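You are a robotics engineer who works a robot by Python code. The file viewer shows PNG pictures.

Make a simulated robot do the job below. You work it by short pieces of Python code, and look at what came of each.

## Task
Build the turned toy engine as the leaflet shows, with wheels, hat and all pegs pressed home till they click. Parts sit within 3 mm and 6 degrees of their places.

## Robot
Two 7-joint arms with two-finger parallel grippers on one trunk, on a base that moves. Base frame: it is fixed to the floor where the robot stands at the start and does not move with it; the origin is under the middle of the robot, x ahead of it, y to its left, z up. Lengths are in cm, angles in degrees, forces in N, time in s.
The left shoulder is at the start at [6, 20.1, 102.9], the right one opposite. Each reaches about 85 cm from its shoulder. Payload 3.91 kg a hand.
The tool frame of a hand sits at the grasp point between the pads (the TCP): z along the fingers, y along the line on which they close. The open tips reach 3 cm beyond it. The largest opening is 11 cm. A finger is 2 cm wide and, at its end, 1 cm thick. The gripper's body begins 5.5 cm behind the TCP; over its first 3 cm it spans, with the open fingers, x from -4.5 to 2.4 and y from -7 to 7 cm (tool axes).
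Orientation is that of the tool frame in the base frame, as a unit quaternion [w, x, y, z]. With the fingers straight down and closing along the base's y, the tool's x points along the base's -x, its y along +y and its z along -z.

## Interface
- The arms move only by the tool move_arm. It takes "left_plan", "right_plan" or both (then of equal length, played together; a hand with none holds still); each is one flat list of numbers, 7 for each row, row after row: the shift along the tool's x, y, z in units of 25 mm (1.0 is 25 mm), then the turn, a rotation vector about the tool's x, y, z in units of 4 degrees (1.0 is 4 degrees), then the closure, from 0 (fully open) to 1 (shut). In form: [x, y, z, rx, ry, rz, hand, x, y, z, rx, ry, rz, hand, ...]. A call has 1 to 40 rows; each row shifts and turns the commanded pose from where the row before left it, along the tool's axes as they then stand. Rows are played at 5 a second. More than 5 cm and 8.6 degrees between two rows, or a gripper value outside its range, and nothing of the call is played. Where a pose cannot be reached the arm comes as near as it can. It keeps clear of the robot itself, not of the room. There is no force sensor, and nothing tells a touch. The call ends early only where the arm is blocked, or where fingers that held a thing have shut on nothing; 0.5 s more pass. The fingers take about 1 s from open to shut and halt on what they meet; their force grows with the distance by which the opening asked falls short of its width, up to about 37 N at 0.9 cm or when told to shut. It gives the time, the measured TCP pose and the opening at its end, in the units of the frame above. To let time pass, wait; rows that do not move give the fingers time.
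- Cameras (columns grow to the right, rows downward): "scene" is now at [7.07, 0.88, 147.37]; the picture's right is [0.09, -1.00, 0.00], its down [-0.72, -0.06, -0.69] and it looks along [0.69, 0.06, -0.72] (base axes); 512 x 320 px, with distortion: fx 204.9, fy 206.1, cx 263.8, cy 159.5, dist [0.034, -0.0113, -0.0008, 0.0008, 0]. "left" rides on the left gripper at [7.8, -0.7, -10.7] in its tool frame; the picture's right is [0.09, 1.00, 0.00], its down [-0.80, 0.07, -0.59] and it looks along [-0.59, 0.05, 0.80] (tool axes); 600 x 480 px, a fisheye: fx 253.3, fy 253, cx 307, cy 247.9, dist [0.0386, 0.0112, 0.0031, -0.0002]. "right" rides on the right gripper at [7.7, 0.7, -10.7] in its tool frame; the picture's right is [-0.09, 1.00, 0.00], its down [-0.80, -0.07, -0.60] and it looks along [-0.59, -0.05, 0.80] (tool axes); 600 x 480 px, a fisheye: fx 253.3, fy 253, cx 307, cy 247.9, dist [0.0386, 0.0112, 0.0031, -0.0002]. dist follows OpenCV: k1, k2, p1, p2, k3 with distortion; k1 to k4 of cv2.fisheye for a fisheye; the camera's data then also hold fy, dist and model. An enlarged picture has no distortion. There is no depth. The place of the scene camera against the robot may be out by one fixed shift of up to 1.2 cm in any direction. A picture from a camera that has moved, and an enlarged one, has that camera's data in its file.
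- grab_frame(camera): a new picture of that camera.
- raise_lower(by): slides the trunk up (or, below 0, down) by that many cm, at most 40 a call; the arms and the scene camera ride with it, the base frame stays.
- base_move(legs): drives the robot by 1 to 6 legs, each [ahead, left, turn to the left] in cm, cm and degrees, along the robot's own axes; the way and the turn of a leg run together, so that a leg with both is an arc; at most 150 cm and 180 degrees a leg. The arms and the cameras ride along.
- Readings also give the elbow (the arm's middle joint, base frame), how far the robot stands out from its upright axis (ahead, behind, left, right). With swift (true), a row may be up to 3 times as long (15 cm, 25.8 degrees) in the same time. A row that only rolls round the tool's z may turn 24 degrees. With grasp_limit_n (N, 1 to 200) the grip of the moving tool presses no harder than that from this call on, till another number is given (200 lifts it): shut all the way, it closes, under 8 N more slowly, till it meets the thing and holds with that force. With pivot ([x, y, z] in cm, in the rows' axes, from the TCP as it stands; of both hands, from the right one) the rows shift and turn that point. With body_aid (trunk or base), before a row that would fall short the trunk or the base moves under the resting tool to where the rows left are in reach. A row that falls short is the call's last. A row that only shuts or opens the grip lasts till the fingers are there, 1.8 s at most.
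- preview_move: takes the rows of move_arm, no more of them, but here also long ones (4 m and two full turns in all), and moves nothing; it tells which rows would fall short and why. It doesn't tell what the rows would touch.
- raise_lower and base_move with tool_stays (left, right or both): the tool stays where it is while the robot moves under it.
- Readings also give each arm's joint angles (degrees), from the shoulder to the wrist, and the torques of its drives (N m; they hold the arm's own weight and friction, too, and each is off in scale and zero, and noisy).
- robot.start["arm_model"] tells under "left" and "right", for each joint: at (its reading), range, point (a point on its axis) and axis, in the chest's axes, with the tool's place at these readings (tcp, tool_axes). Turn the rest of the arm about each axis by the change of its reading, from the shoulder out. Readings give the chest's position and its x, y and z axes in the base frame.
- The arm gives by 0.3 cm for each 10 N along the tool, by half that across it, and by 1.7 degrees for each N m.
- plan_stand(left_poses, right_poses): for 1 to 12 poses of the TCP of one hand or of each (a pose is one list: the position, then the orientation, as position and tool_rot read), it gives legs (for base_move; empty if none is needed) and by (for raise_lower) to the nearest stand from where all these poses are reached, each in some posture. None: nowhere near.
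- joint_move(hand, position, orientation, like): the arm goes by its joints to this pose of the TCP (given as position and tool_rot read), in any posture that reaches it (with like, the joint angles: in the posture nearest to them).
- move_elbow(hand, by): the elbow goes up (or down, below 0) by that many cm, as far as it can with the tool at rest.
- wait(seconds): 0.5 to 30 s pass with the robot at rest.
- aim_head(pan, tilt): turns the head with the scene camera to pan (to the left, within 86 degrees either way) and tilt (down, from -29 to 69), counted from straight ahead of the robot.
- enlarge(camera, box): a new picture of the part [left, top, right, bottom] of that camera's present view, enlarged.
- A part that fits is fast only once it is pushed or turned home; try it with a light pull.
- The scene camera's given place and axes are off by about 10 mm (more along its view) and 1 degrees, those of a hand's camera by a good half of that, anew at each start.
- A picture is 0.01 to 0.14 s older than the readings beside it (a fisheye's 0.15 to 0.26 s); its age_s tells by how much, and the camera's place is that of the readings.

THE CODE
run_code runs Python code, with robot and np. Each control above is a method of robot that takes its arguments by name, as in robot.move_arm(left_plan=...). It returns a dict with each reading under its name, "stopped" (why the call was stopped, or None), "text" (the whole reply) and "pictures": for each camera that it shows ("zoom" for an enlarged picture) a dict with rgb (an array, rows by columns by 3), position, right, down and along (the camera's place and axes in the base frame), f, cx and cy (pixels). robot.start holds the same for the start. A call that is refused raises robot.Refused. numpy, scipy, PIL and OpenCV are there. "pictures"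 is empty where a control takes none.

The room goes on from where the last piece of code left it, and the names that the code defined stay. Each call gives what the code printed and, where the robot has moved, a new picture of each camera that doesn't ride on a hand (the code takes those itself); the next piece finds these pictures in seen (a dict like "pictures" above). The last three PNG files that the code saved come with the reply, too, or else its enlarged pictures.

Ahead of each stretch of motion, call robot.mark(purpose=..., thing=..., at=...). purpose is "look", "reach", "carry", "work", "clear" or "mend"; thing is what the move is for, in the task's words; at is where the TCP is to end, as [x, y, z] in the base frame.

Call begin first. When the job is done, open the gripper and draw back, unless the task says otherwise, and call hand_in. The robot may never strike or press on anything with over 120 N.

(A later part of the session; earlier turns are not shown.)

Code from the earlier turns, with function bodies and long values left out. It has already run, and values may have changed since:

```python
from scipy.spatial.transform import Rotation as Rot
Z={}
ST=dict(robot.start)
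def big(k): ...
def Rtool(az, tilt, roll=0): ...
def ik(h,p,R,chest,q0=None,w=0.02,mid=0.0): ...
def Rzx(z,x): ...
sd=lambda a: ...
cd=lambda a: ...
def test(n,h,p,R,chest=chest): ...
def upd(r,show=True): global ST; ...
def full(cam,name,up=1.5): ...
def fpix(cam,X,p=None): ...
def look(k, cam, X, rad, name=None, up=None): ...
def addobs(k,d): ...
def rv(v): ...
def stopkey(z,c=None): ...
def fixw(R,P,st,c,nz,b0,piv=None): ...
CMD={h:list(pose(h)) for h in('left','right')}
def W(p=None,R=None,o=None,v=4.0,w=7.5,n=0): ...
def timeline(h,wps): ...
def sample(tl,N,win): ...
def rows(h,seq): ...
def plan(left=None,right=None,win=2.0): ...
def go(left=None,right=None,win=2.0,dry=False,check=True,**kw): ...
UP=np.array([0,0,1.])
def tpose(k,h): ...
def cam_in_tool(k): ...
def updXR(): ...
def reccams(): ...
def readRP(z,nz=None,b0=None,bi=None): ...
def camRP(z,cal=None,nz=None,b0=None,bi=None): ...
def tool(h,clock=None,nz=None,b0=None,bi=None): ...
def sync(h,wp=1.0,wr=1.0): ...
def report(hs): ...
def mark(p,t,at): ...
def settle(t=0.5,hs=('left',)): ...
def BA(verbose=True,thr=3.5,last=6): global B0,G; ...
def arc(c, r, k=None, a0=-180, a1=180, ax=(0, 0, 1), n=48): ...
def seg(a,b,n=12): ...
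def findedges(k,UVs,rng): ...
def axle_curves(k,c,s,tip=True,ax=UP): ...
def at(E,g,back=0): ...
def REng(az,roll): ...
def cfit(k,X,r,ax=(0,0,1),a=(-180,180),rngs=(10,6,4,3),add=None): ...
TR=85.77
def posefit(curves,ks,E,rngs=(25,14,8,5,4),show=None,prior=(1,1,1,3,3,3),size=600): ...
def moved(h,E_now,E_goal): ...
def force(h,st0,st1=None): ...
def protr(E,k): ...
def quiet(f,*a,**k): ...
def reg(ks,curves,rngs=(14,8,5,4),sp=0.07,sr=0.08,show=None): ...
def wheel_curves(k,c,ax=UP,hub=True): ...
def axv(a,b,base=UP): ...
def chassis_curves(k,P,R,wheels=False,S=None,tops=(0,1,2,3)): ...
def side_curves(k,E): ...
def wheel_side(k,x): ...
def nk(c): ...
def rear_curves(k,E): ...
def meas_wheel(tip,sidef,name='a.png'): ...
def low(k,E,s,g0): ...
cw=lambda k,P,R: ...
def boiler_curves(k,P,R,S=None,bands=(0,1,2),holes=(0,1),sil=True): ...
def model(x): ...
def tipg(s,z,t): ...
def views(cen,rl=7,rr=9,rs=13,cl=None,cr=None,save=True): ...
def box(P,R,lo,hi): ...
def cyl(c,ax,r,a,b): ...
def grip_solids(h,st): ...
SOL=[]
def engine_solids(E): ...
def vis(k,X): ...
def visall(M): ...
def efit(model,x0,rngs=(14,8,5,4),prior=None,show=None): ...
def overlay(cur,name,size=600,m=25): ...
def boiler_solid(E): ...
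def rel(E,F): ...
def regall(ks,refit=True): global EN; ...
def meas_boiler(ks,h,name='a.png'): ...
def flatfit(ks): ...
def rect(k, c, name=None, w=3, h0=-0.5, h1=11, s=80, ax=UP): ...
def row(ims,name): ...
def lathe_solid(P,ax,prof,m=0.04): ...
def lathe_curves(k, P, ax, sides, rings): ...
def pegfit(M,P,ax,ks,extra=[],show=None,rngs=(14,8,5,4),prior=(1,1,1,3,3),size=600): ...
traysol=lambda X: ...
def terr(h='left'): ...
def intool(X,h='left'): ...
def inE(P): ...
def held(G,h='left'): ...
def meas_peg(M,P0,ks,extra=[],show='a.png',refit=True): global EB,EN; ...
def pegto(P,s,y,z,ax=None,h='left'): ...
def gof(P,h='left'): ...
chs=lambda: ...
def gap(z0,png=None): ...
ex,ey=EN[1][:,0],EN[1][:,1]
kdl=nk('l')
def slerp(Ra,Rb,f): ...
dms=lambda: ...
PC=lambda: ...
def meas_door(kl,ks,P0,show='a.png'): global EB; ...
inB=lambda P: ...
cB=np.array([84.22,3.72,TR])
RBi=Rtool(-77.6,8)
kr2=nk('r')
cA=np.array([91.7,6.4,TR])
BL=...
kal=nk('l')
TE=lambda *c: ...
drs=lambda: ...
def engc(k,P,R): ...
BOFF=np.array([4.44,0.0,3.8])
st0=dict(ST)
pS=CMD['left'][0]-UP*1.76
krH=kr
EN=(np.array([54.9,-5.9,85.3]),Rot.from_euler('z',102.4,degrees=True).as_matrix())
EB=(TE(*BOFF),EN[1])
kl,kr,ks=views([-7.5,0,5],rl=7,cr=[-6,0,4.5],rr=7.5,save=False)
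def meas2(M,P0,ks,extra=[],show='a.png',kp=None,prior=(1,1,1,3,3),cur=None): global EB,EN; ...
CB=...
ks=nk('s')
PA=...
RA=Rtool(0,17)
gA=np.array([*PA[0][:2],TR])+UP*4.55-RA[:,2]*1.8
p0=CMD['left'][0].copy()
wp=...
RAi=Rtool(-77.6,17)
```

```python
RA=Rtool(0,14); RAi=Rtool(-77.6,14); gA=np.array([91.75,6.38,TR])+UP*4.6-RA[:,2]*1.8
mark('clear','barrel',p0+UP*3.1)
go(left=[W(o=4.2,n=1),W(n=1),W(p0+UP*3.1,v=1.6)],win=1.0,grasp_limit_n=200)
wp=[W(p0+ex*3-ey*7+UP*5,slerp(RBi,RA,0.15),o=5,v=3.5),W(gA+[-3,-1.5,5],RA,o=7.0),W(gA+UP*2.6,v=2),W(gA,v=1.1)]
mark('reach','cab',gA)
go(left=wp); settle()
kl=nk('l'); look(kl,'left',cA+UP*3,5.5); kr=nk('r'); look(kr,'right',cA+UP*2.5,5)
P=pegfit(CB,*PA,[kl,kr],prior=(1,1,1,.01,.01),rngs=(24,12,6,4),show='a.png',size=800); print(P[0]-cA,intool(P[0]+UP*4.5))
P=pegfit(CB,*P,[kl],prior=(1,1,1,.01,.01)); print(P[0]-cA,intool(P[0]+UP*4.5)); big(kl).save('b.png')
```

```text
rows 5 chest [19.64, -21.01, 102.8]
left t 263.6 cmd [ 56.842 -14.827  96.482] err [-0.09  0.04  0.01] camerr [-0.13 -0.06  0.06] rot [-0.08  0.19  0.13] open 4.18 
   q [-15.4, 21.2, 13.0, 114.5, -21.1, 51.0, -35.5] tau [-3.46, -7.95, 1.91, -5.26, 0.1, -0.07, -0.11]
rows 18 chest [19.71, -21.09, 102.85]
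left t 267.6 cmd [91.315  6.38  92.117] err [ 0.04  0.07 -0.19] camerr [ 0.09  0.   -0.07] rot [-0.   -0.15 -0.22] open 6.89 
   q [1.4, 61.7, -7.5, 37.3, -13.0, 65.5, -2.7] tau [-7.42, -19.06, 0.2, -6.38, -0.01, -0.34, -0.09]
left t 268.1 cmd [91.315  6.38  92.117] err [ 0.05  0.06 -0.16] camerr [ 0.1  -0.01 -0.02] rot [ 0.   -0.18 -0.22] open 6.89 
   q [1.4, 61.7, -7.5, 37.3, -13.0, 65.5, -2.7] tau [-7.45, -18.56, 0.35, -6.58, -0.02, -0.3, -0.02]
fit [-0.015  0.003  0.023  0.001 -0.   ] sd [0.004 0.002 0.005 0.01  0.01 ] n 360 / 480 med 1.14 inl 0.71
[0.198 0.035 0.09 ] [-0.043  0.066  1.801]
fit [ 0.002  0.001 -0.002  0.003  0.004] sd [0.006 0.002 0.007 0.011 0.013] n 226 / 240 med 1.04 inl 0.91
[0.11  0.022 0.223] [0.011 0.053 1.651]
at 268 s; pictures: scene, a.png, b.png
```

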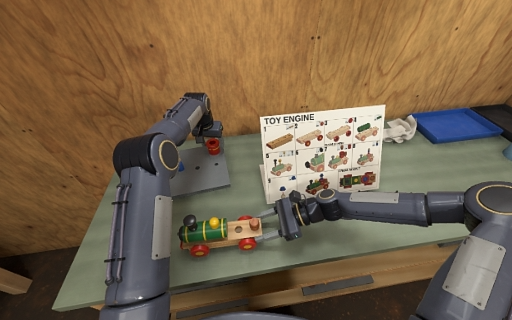

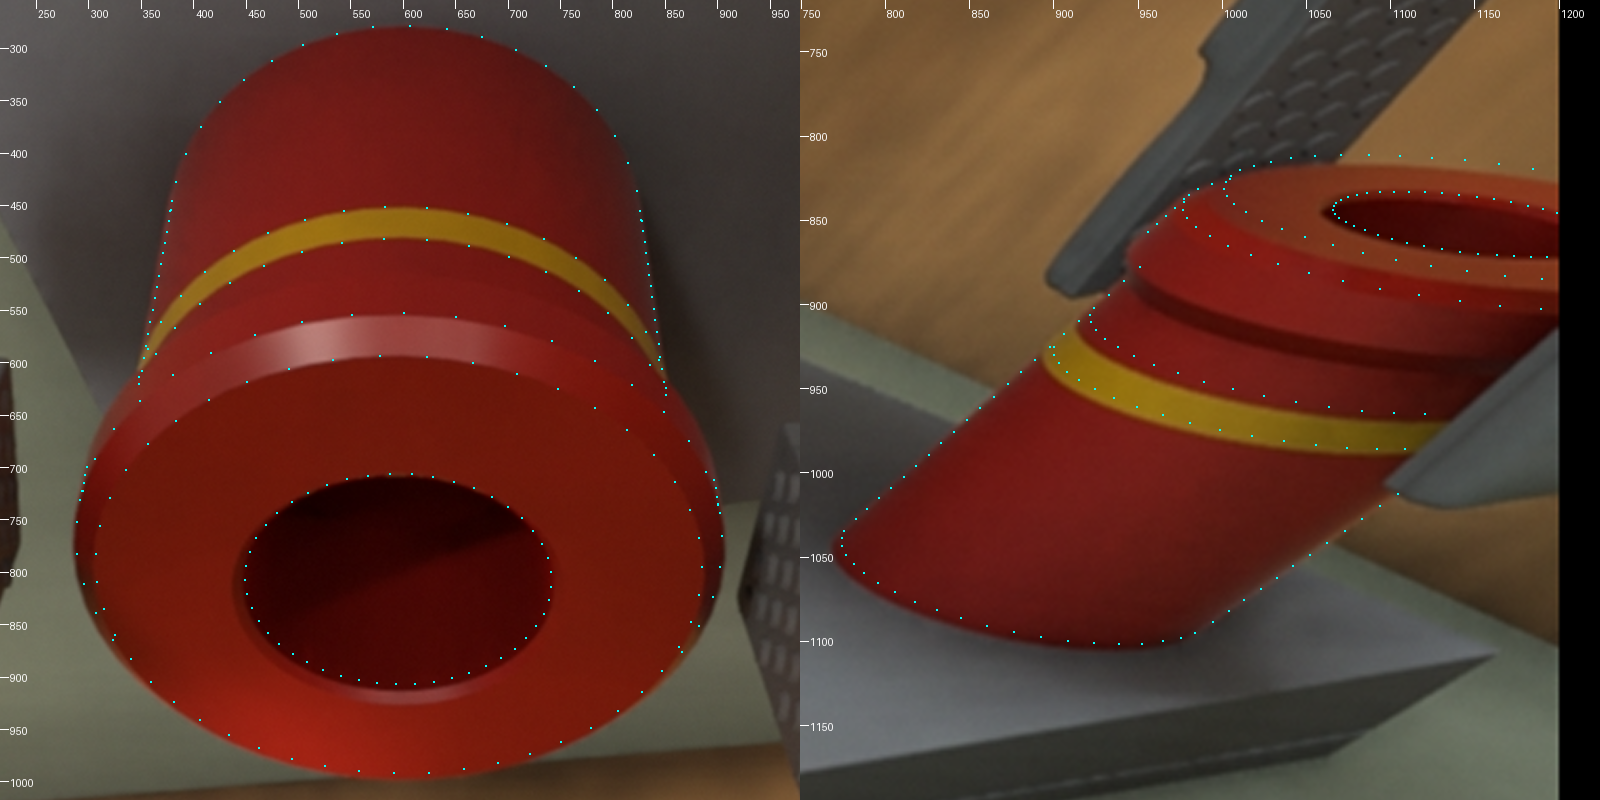

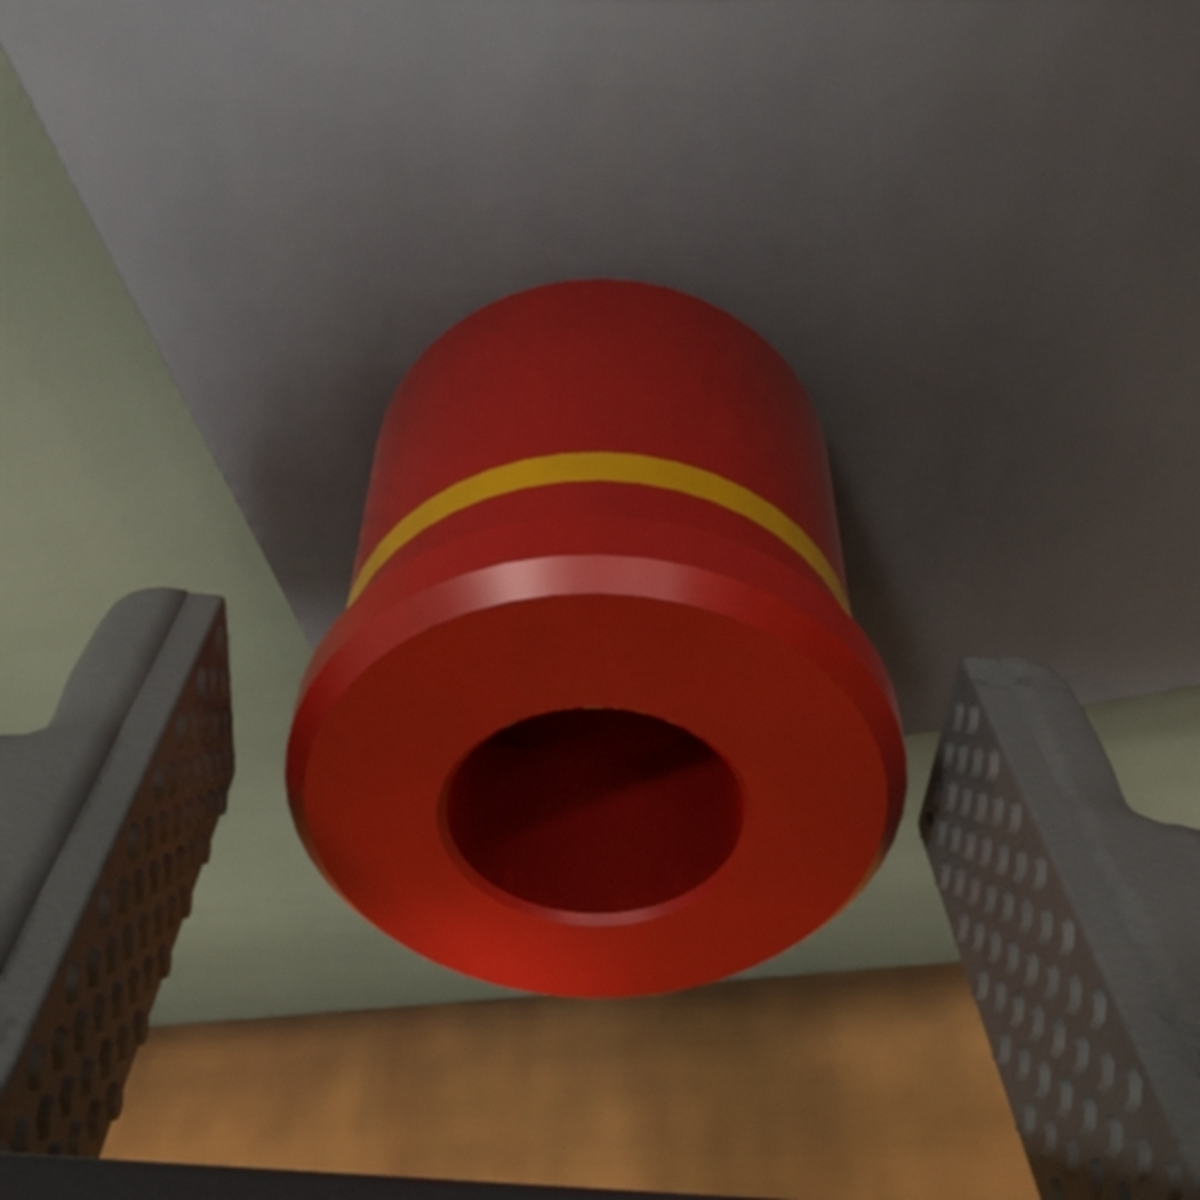

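```python
go(left=[W(o=0)],win=0.9)
kl=nk('l'); look(kl,'left',cA+UP*3,5.5); P=pegfit(CB,*P,[kl],rngs=(24,12,6,4),prior=(1,1,1,.3,.3)); GCB=gof(P); print(GCB)
pI=TE(-4.6,0,3.8)-RAi@GCB[0]; p0=CMD['left'][0].copy()
wp=[W(p0+UP*2.6,v=1.0),W(p0+[-3,-1.5,5.5],v=3),W(pI+ex*0.5-ey*8+UP*6.5,slerp(RA,RAi,0.85)),W(pI+UP*5.6,RAi,v=3),W(pI+UP*1.85,v=1.2)]
s=go(left=wp,dry=True)
mark('carry','cab',pI)
go(left=wp); settle()
kl,kr,ks=views([-3,0,7],rl=8,cr=[-5,0,6],rr=8)
bls=lambda:[lathe_solid(TE(-9.4,0,3.8),UP,BL['prof'],-0.08)]
```

```text
rows 1 chest [19.72, -21.09, 102.85]
left t 269.2 cmd [91.315  6.38  92.117] err [ 0.05  0.04 -0.16] camerr [ 0.09 -0.03 -0.03] rot [-0.05 -0.06 -0.21] open 5.49 
   q [1.4, 61.8, -7.4, 37.1, -13.0, 65.7, -2.7] tau [-7.36, -18.94, 0.15, -6.42, -0.04, -0.22, -0.04]
fit [ 0.004 -0.001 -0.001  0.015  0.035] sd [0.007 0.004 0.007 0.058 0.064] n 222 / 240 med 0.96 inl 0.89
(array([1.127, 0.001, 6.008]), array([-0.247,  0.   , -0.969]))
rows 21 every row is in reach
rows 21 chest [19.56, -20.93, 102.83]
left t 273.7 cmd [55.784 -9.994 96.969] err [ 0.09 -0.06  0.08] camerr [-0.02 -0.09  0.02] rot [0.12 0.35 0.29] open 5.49 
   q [-5.1, 12.9, 13.3, 119.9, -13.7, 47.5, -50.3] tau [-2.81, -6.84, 1.38, -4.89, 0.02, -0.28, -0.07]
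left t 274.2 cmd [55.784 -9.994 96.969] err [ 0.1  -0.06  0.09] camerr [-0.01 -0.09  0.04] rot [0.11 0.31 0.28] open 5.49 
   q [-5.1, 12.9, 13.3, 119.9, -13.7, 47.5, -50.3] tau [-2.81, -7.47, 1.62, -5.46, 0.14, -0.19, -0.04]
l251 r252 s253
at 274 s; pictures: scene, a.png, b.png, c.png
```

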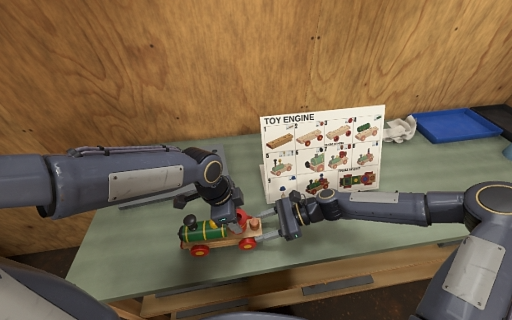

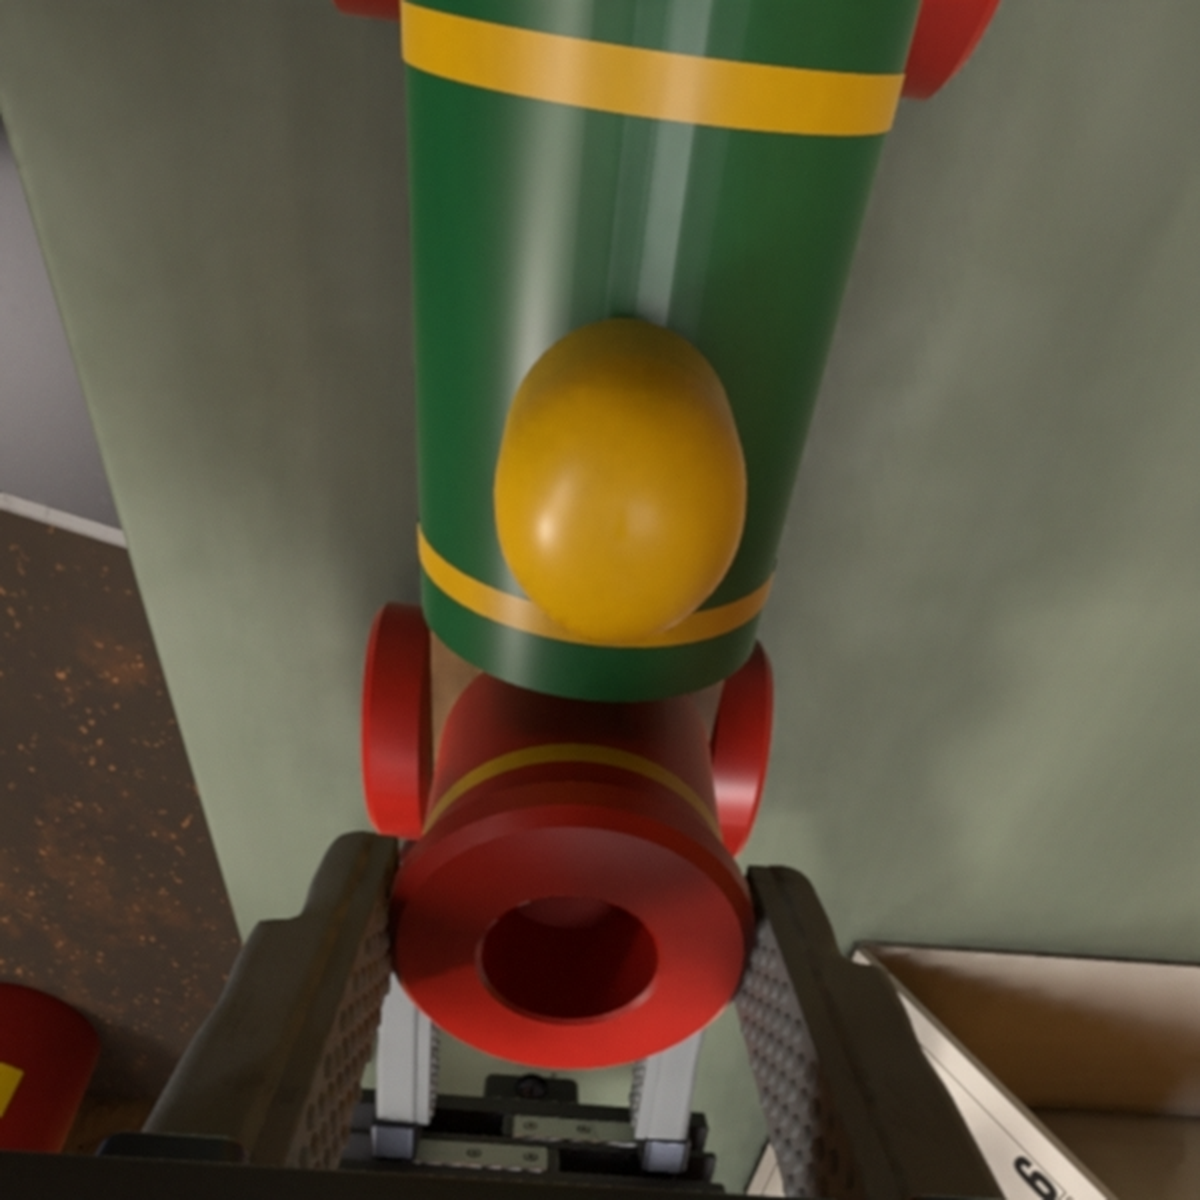

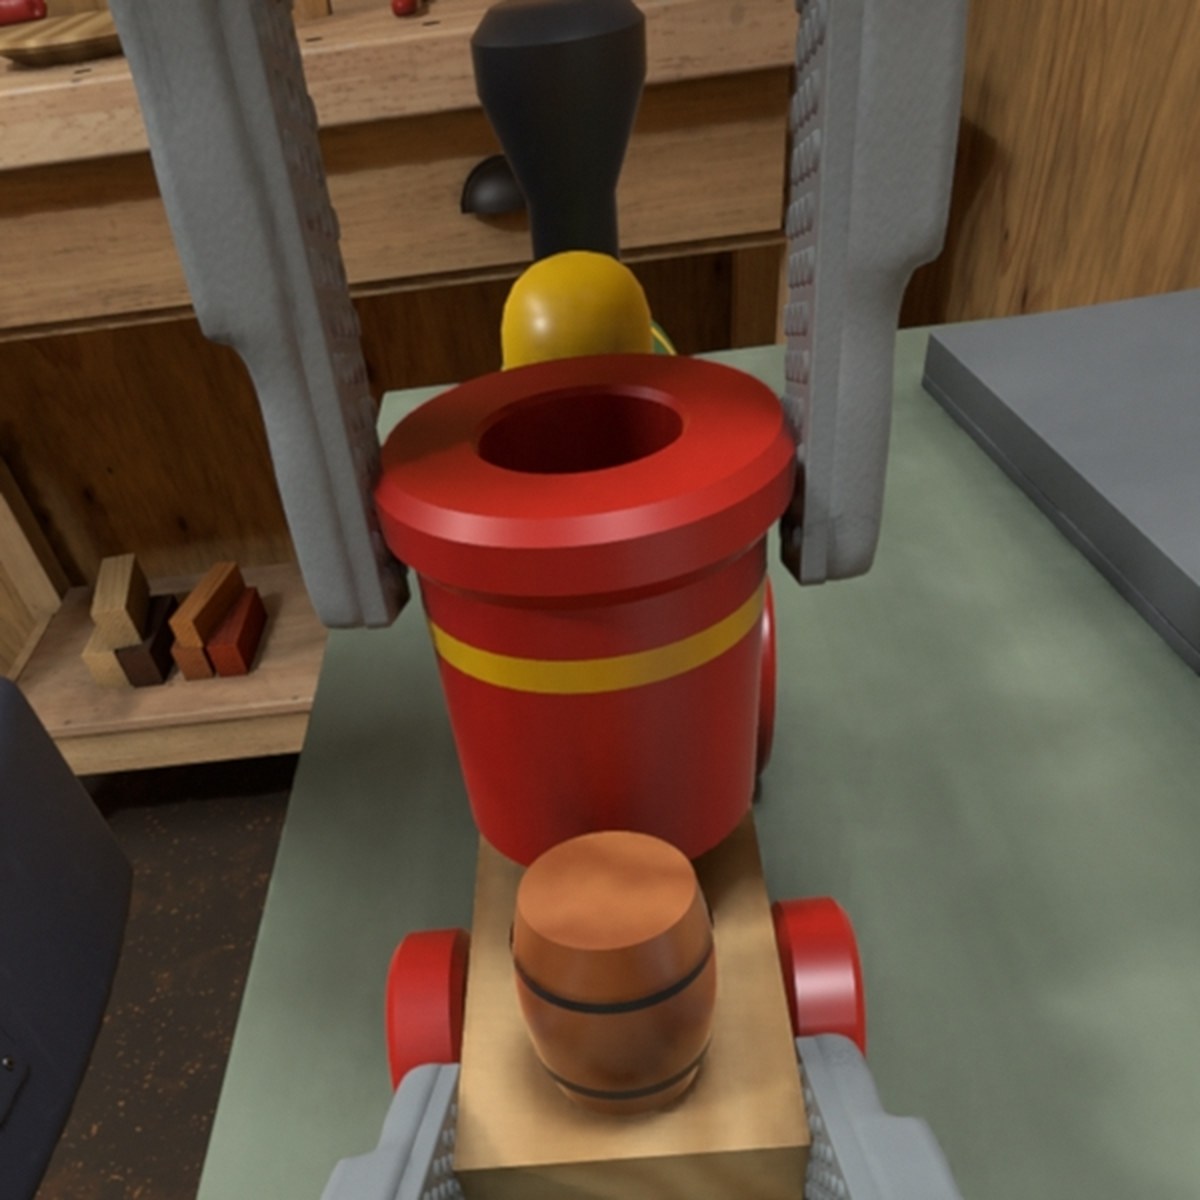

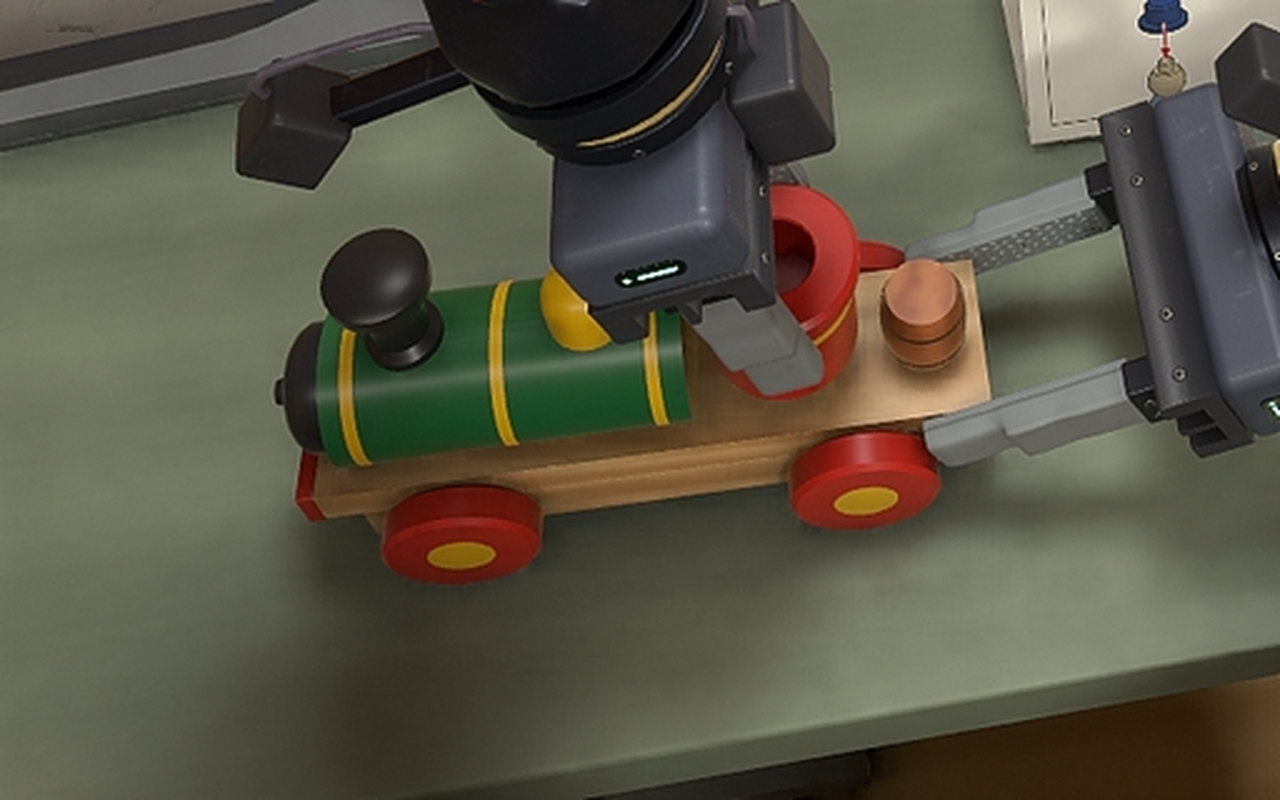

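```python
def engc2(k,P,R): return engc(k,P,R)+lathe_curves(k,P+R@[-9.4,0,3.8],R[:,2],BL['sides'],BL['rings'])
P=meas2(CB,held(GCB),[kl,kr,ks],bls(),cur=engc2); o,a=inE(P); print('tip',o-1.2*a)
```

```text
fit [-0.046 -0.034  0.1    0.365] sd [0.003 0.003 0.003 0.02 ] n 649 / 1818 med 0.99 inl 0.75
engine moved [-0.024  0.052  0.1  ] [0.    0.    0.365]
reg ['l251'] fit [ 0.052  0.034  0.088  0.003 -0.004  0.248] sd [0.008 0.005 0.009 0.02  0.021 0.045] n 111 / 568 med 0.90 inl 0.83
reg ['r252'] fit [ 0.051 -0.007  0.02   0.002  0.007  0.295] sd [0.013 0.009 0.01  0.02  0.024 0.066] n 176 / 588 med 0.50 inl 0.90
reg ['s253'] fit [ 0.01  -0.215  0.012  0.006 -0.041  0.323] sd [0.027 0.031 0.026 0.022 0.027 0.037] n 360 / 662 med 0.52 inl 0.87
fit [-0.     0.    -0.    -0.001 -0.005] sd [0.004 0.005 0.002 0.063 0.052] n 530 / 720 med 0.92 inl 0.80
part in engine [-4.674 -0.066  5.606] lean [-0.219 -0.227] vs expected [-0.035 -0.1    0.017] in tool (array([ 1.086, -0.004,  6.091]), array([-0.243, -0.001, -0.97 ]))
tip [-4.669 -0.061  4.406]
at 274 s; pictures: a.png
```

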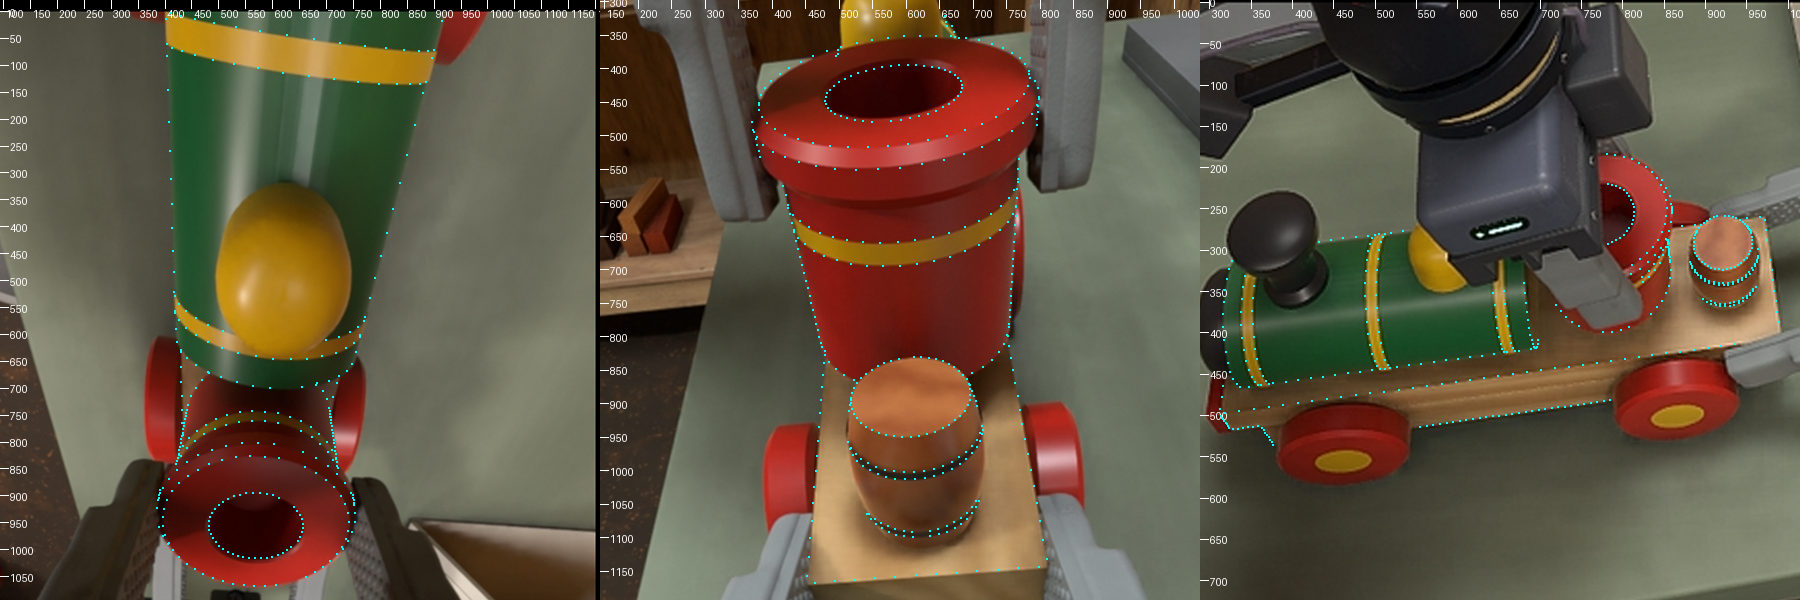

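```python
GCB=gof(P); st0=dict(ST); pS=CMD['left'][0]-UP*1.82+ex*0.07+ey*0.06
go(left=[W(pS+UP*1.35,v=0.3),W(pS+UP*0.7,v=0.3)],win=1.0); F=force('left',st0); print(F); assert abs(F[2])<6
mark('work','cab',pS)
go(left=[W(pS,v=0.3),W(pS-UP*0.9-ex*0.07,v=0.3),W(n=1)],win=1.0); print(force('left',st0),force('right',st0))
kl,kr,ks=views([-3,0,7],rl=8,cr=[-5,0,6],rr=8,save=False); krH=kr
P=meas2(CB,held(GCB),[kl,kr,ks],bls(),cur=engc2)
```

```text
rows 5 chest [19.57, -20.93, 102.83]
left t 275.6 cmd [55.71  -9.939 95.849] err [ 0.02  0.04 -0.05] camerr [ 0.01 -0.08 -0.03] rot [ 0.06  0.25 -0.2 ] open 5.49 
   q [-4.5, 14.1, 12.9, 121.2, -14.3, 45.0, -51.0] tau [-3.25, -7.58, 1.67, -4.97, 0.08, -0.2, -0.05]
[-0.1 -0.3 -0.8]
rows 8 chest [19.45, -21.14, 102.86]
left t 277.2 cmd [ 55.725 -10.007  94.249] err [ 0.05 -0.04  0.8 ] camerr [ 0.01 -0.09  1.05] rot [-0.26 -0.14 -0.17] open 5.49 
   q [-4.3, 15.1, 12.6, 121.6, -14.7, 43.4, -51.0] tau [-0.52, 0.37, -0.6, 0.01, -0.51, -0.55, -0.08]
[  4.9  -4.2 -29.6] [-2.3  0.8  1.7]
l254 r255 s256
fit [-0.01  -0.093  0.047 -0.312] sd [0.002 0.002 0.002 0.017] n 776 / 1818 med 0.95 inl 0.87
engine moved [-0.088  0.03   0.047] [ 0.     0.    -0.312]
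reg ['l254'] fit [ 0.02  -0.013  0.046  0.172 -0.002 -0.107] sd [0.007 0.01  0.014 0.06  0.02  0.03 ] n 137 / 568 med 0.54 inl 0.88
reg ['r255'] fit [ 0.004 -0.017  0.001  0.053  0.013  0.004] sd [0.006 0.007 0.012 0.035 0.032 0.015] n 269 / 588 med 0.57 inl 0.91
reg ['s256'] fit [-0.003 -0.071  0.164 -0.007  0.055  0.014] sd [0.018 0.029 0.031 0.023 0.021 0.028] n 371 / 662 med 0.51 inl 0.85
fit [-0.     0.001  0.    -0.012  0.   ] sd [0.004 0.007 0.002 0.078 0.059] n 495 / 720 med 0.87 inl 0.87
part in engine [-4.603 -0.031  3.809] lean [-0.232  0.279] vs expected [ 0.065 -0.019  0.048] in tool (array([1.118, 0.008, 6.049]), array([-0.248, -0.003, -0.969]))
at 277 s; pictures: scene, a.png
```

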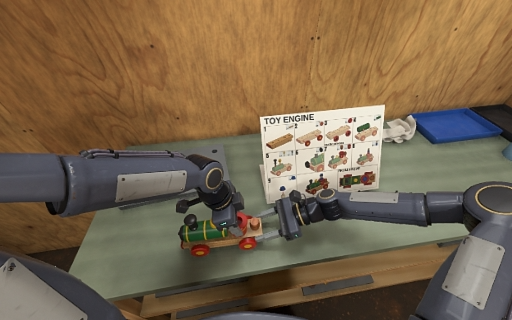

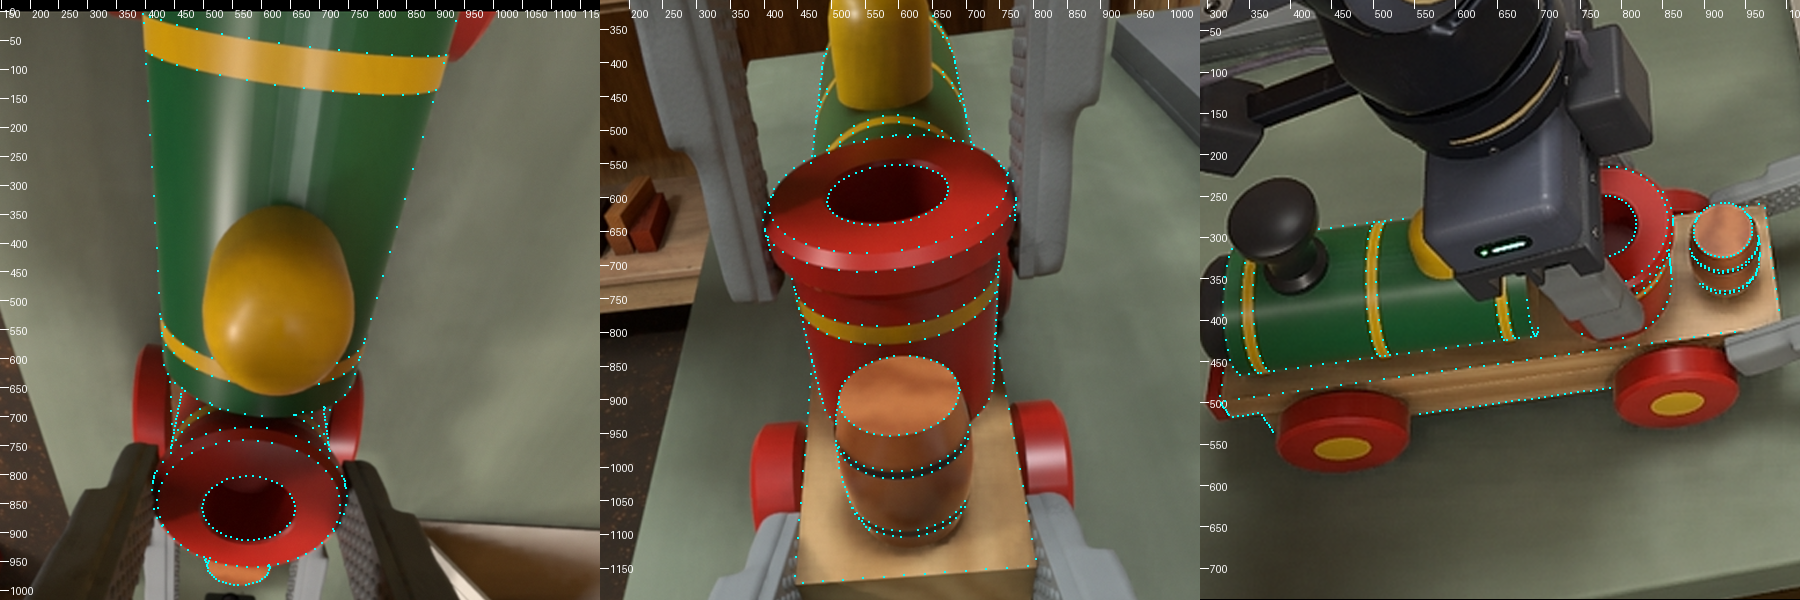

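```python
mark('work','cab',pS+UP*0.6)
go(left=[W(pS-UP*0.15,v=0.4)],win=1.0)
go(left=[W(n=2),W(pS+UP*0.6,v=0.25),W(n=1)],win=1.0,grasp_limit_n=4); print(force('left',st0),force('right',st0))
kl,kr,ks=views([-3,0,7],rl=8,cr=[-5,0,6],rr=8,save=False)
P=meas2(CB,(TE(-4.6,0,3.9),UP),[kl,kr,ks],bls(),cur=engc2); print('slide',gof(P)[0]-GCB[0]); klc=kl; PCB=P
cV=np.array([80.41,16.93,TR]); cH=np.array([84.69,20.55,TR])
krv=nk('r'); look(krv,'right',cV+UP*3.3+[1,1,0],5.5)
row([rect(krv,cV,w=2,h0=-1,h1=8,s=110),rect(kdl,cV,w=2,h0=-1,h1=8,s=110),rect(krv,cH,w=2,h0=-1,h1=8,s=110),rect(klc,P[0],w=2,h0=-1,h1=8,s=110)],'b.png')
C=camRP(Z[klc])[1]-P[0]; print(np.hypot(*C[:2]),C[2])
```

```text
rows 3 chest [19.6, -21.08, 102.89]
left t 278.0 cmd [55.71  -9.939 94.999] err [ 0.06 -0.08  0.06] camerr [ 0.01 -0.13  0.31] rot [-0.19 -0.18 -0.16] open 5.49 
   q [-4.4, 14.8, 12.7, 121.7, -14.8, 43.5, -50.8] tau [-3.54, -6.13, 1.42, -3.36, 0.23, -0.01, 0.06]
rows 7 chest [19.64, -21.07, 102.92]
left t 279.6 cmd [55.71  -9.939 95.749] err [-0.02  0.04 -0.05] camerr [-0.05 -0.05  0.03] rot [-0.08 -0.03 -0.28] open 5.59 
   q [-4.6, 14.1, 12.9, 121.4, -14.5, 44.7, -50.8] tau [-3.19, -8.38, 2.02, -5.45, 0.36, -0.17, -0.07]
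[-0.9 -0.6  2.1] [0.7 1.  0.4]
l257 r258 s259
fit [-0.015  0.105 -0.     0.266] sd [0.003 0.002 0.003 0.021] n 693 / 1818 med 1.02 inl 0.77
engine moved [ 0.106 -0.008 -0.   ] [0.    0.    0.266]
reg ['l257'] fit [ 0.042 -0.088 -0.005  0.479 -0.001  0.155] sd [0.007 0.01  0.012 0.057 0.02  0.034] n 118 / 568 med 0.57 inl 0.93
reg ['r258'] fit [ 0.048  0.001 -0.099  0.297  0.269  0.174] sd [0.013 0.008 0.019 0.052 0.082 0.021] n 228 / 588 med 0.52 inl 0.93
reg ['s259'] fit [ 0.006 -0.099  0.115  0.007  0.001  0.146] sd [0.016 0.033 0.029 0.023 0.016 0.036] n 350 / 662 med 0.54 inl 0.87
fit [-0.002 -0.001 -0.     0.019 -0.017] sd [0.005 0.008 0.002 0.084 0.066] n 502 / 720 med 0.96 inl 0.90
part in engine [-4.602 -0.024  3.81 ] lean [-0.153  0.301] vs expected [ 0.104 -0.054 -0.09 ] in tool (array([1.166, 0.019, 6.424]), array([-0.238, -0.003, -0.971]))
slide [0.08  0.023 0.333]
9.844012303496276 14.84184583026257
at 280 s; pictures: scene, a.png, b.png
```

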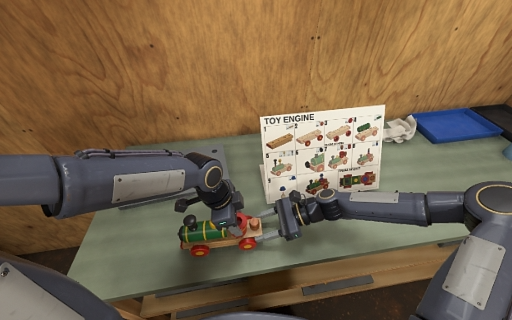

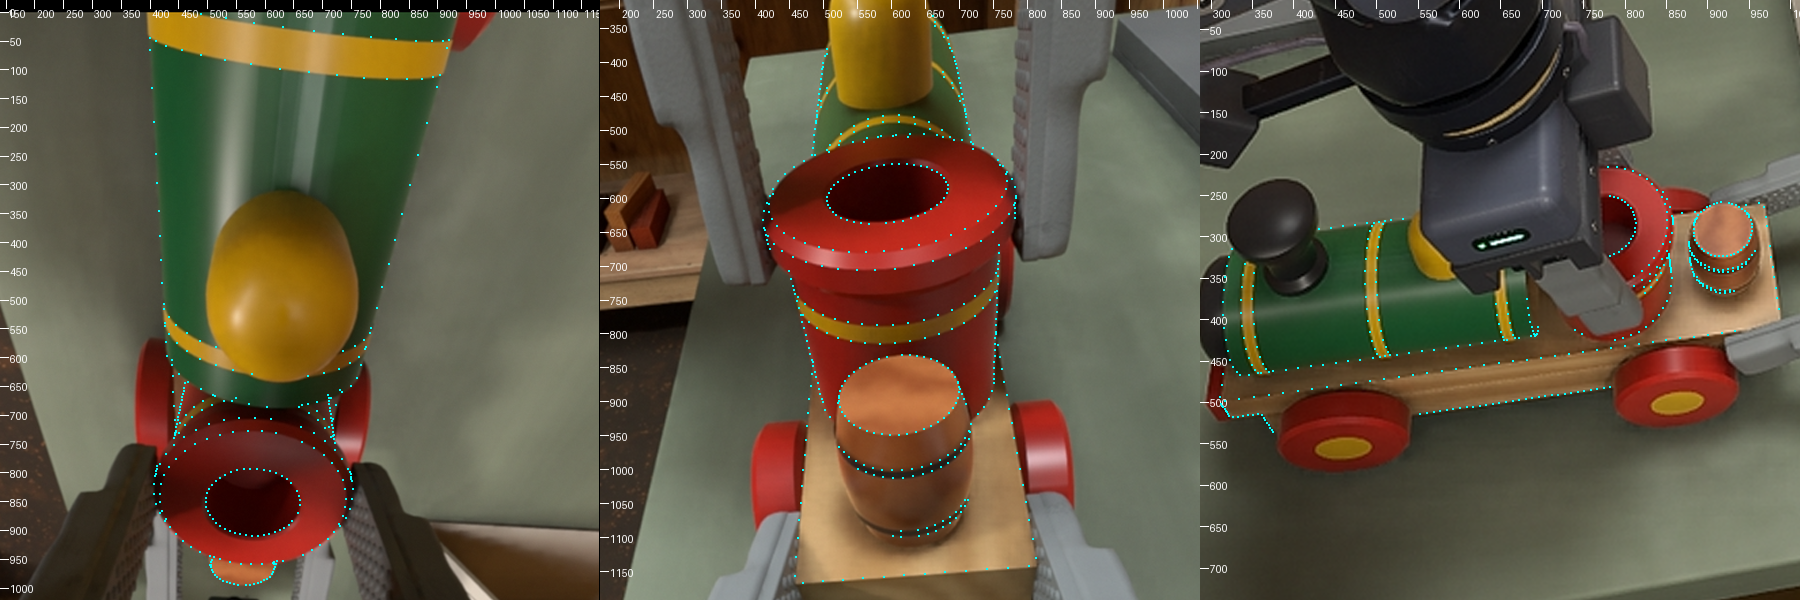

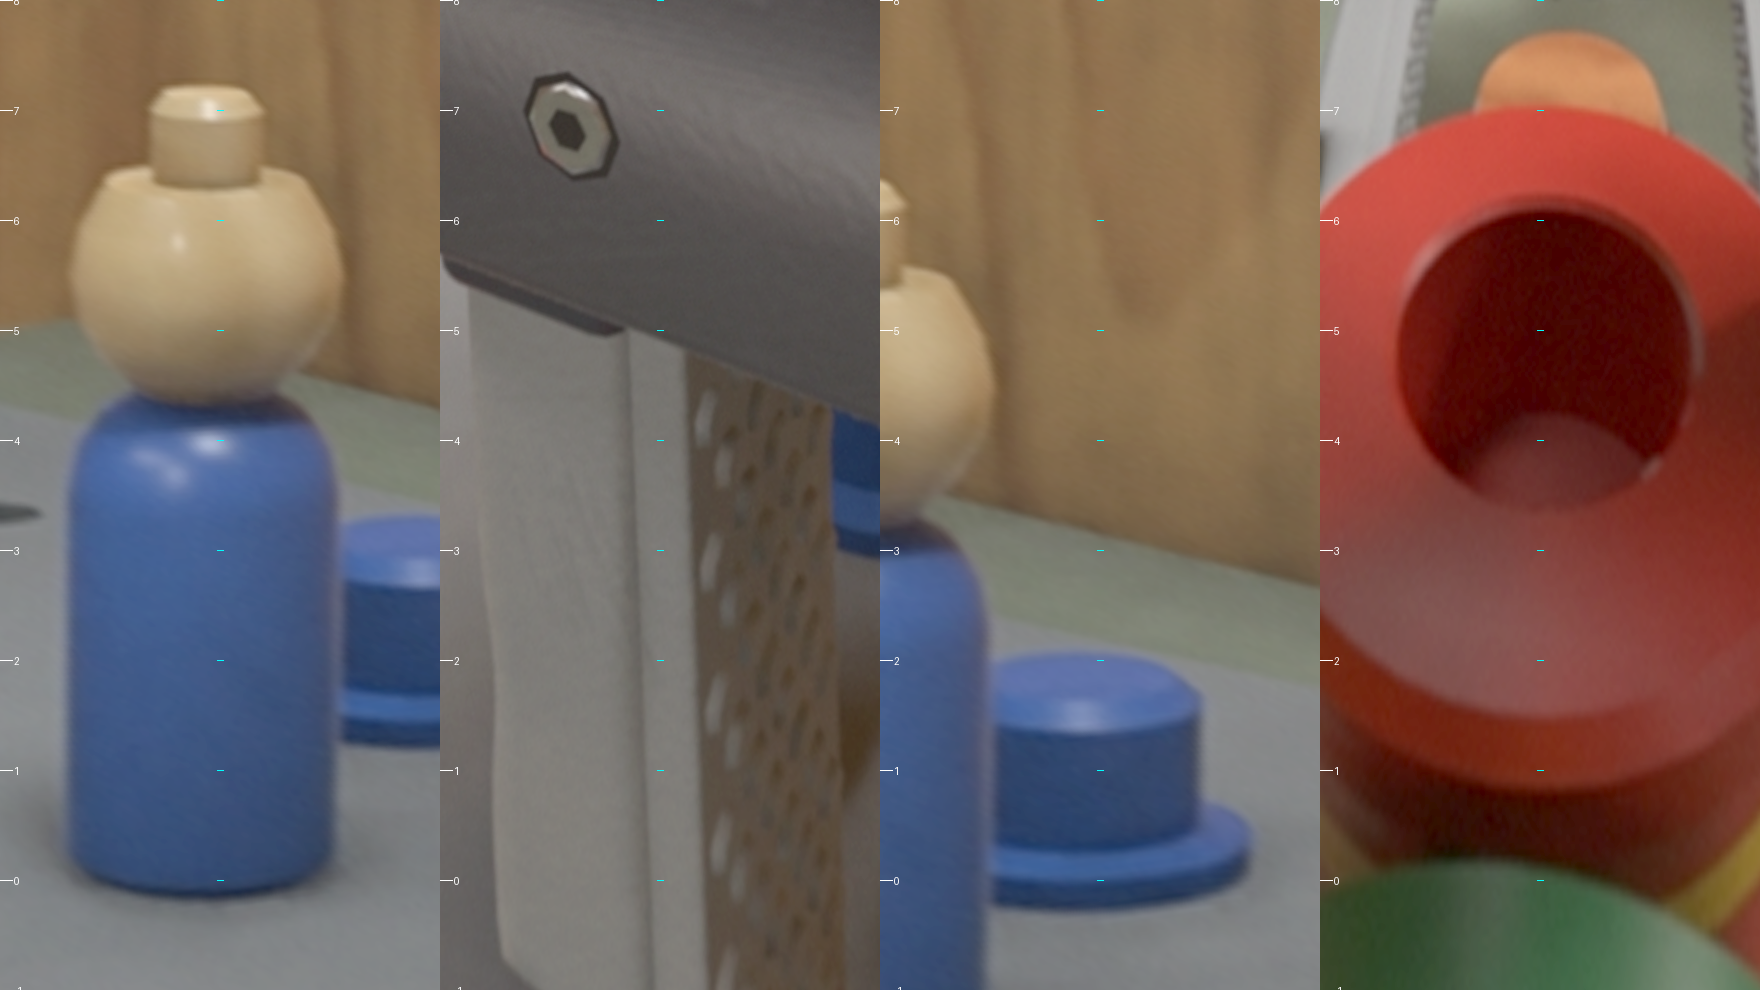

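```python
DV=dict(prof=[(0,1.1),(.12,1.22),(3.4,1.22),(3.9,1.05),(4.3,.6),(4.7,1.05),(5.3,1.24),(5.8,1.13),(6.2,.9),(6.2,.52),(6.85,.52),(7.0,.38)],
        sides=[(.2,1.22,3.3,1.22),(6.27,.52,6.8,.52)],rings=[(6.85,.52,-90,90),(6.2,.52,-80,80),(0.12,1.22,-80,80)])
RV2=Rtool(12.4,4); gV=np.array([80.35,17.0,TR])+UP*4.0-RV2[:,2]*1.72
p0=CMD['left'][0].copy()
mark('clear','cab',p0+UP*2.6)
go(left=[W(o=6.8,n=1),W(n=1),W(p0+UP*2.6,v=1.4)],win=1.0,grasp_limit_n=200)
wp=[W(p0+ex*2-ey*5+UP*5.5,slerp(RAi,RV2,0.1),o=6,v=3),W(gV+[-2,-2,7.5],RV2,o=4.4),W(gV+UP*5.2,v=2),W(gV+UP*2.6,v=1.3)]
mark('reach','driver',gV)
go(left=wp); settle()
kl=nk('l'); look(kl,'left',cV+UP*3.5,5.5); kr=nk('r'); look(kr,'right',cV+UP*3.5,5.5)
P=pegfit(DV,cV,UP,[kl,kr],prior=(1,1,1,.01,.01),rngs=(24,12,6,4),show='a.png',size=800); print(P[0]-cV,intool(P[0]+UP*6.6))
P=pegfit(DV,*P,[kl],prior=(1,1,1,.01,.01)); print(P[0]-cV,intool(P[0]+UP*6.6)); big(kl).save('b.png')
```

```text
rows 5 chest [19.61, -21.07, 102.92]
left t 281.2 cmd [55.71  -9.939 98.349] err [ 0.09 -0.14  0.1 ] camerr [ 0.1  -0.16  0.16] rot [ 0.01 -0.06  0.02] open 6.89 
   q [-5.2, 11.1, 13.9, 118.9, -12.6, 50.1, -50.9] tau [-2.64, -6.35, 1.16, -5.31, 0.11, -0.23, -0.05]
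rows 19 chest [19.74, -21.06, 102.84]
left t 285.3 cmd [80.233 16.974 94.086] err [-0.09 -0.09 -0.05] camerr [0.08 0.01 0.06] rot [-0.18 -0.1  -0.11] open 4.58 
   q [8.3, 45.4, -10.8, 57.3, -12.1, 68.6, 0.1] tau [-6.28, -16.14, 0.18, -6.07, -0.1, -0.15, -0.02]
left t 285.8 cmd [80.233 16.974 94.086] err [-0.09 -0.09 -0.03] camerr [0.07 0.01 0.08] rot [-0.16 -0.12 -0.11] open 4.58 
   q [8.3, 45.3, -10.8, 57.3, -12.1, 68.6, 0.1] tau [-6.17, -16.34, 0.33, -6.14, -0.03, -0.1, -0.04]
fit [-0.001  0.001 -0.    -0.001 -0.001] sd [0.004 0.003 0.006 0.01  0.01 ] n 217 / 224 med 1.53 inl 0.62
[ 0.045 -0.048  0.122] [-0.009 -0.122  1.682]
fit [-0.003  0.001  0.004 -0.002  0.002] sd [0.016 0.005 0.027 0.011 0.011] n 111 / 112 med 1.40 inl 0.66
[ 0.026 -0.053  0.162] [ 0.008 -0.123  1.641]
at 286 s; pictures: scene, a.png, b.png
```

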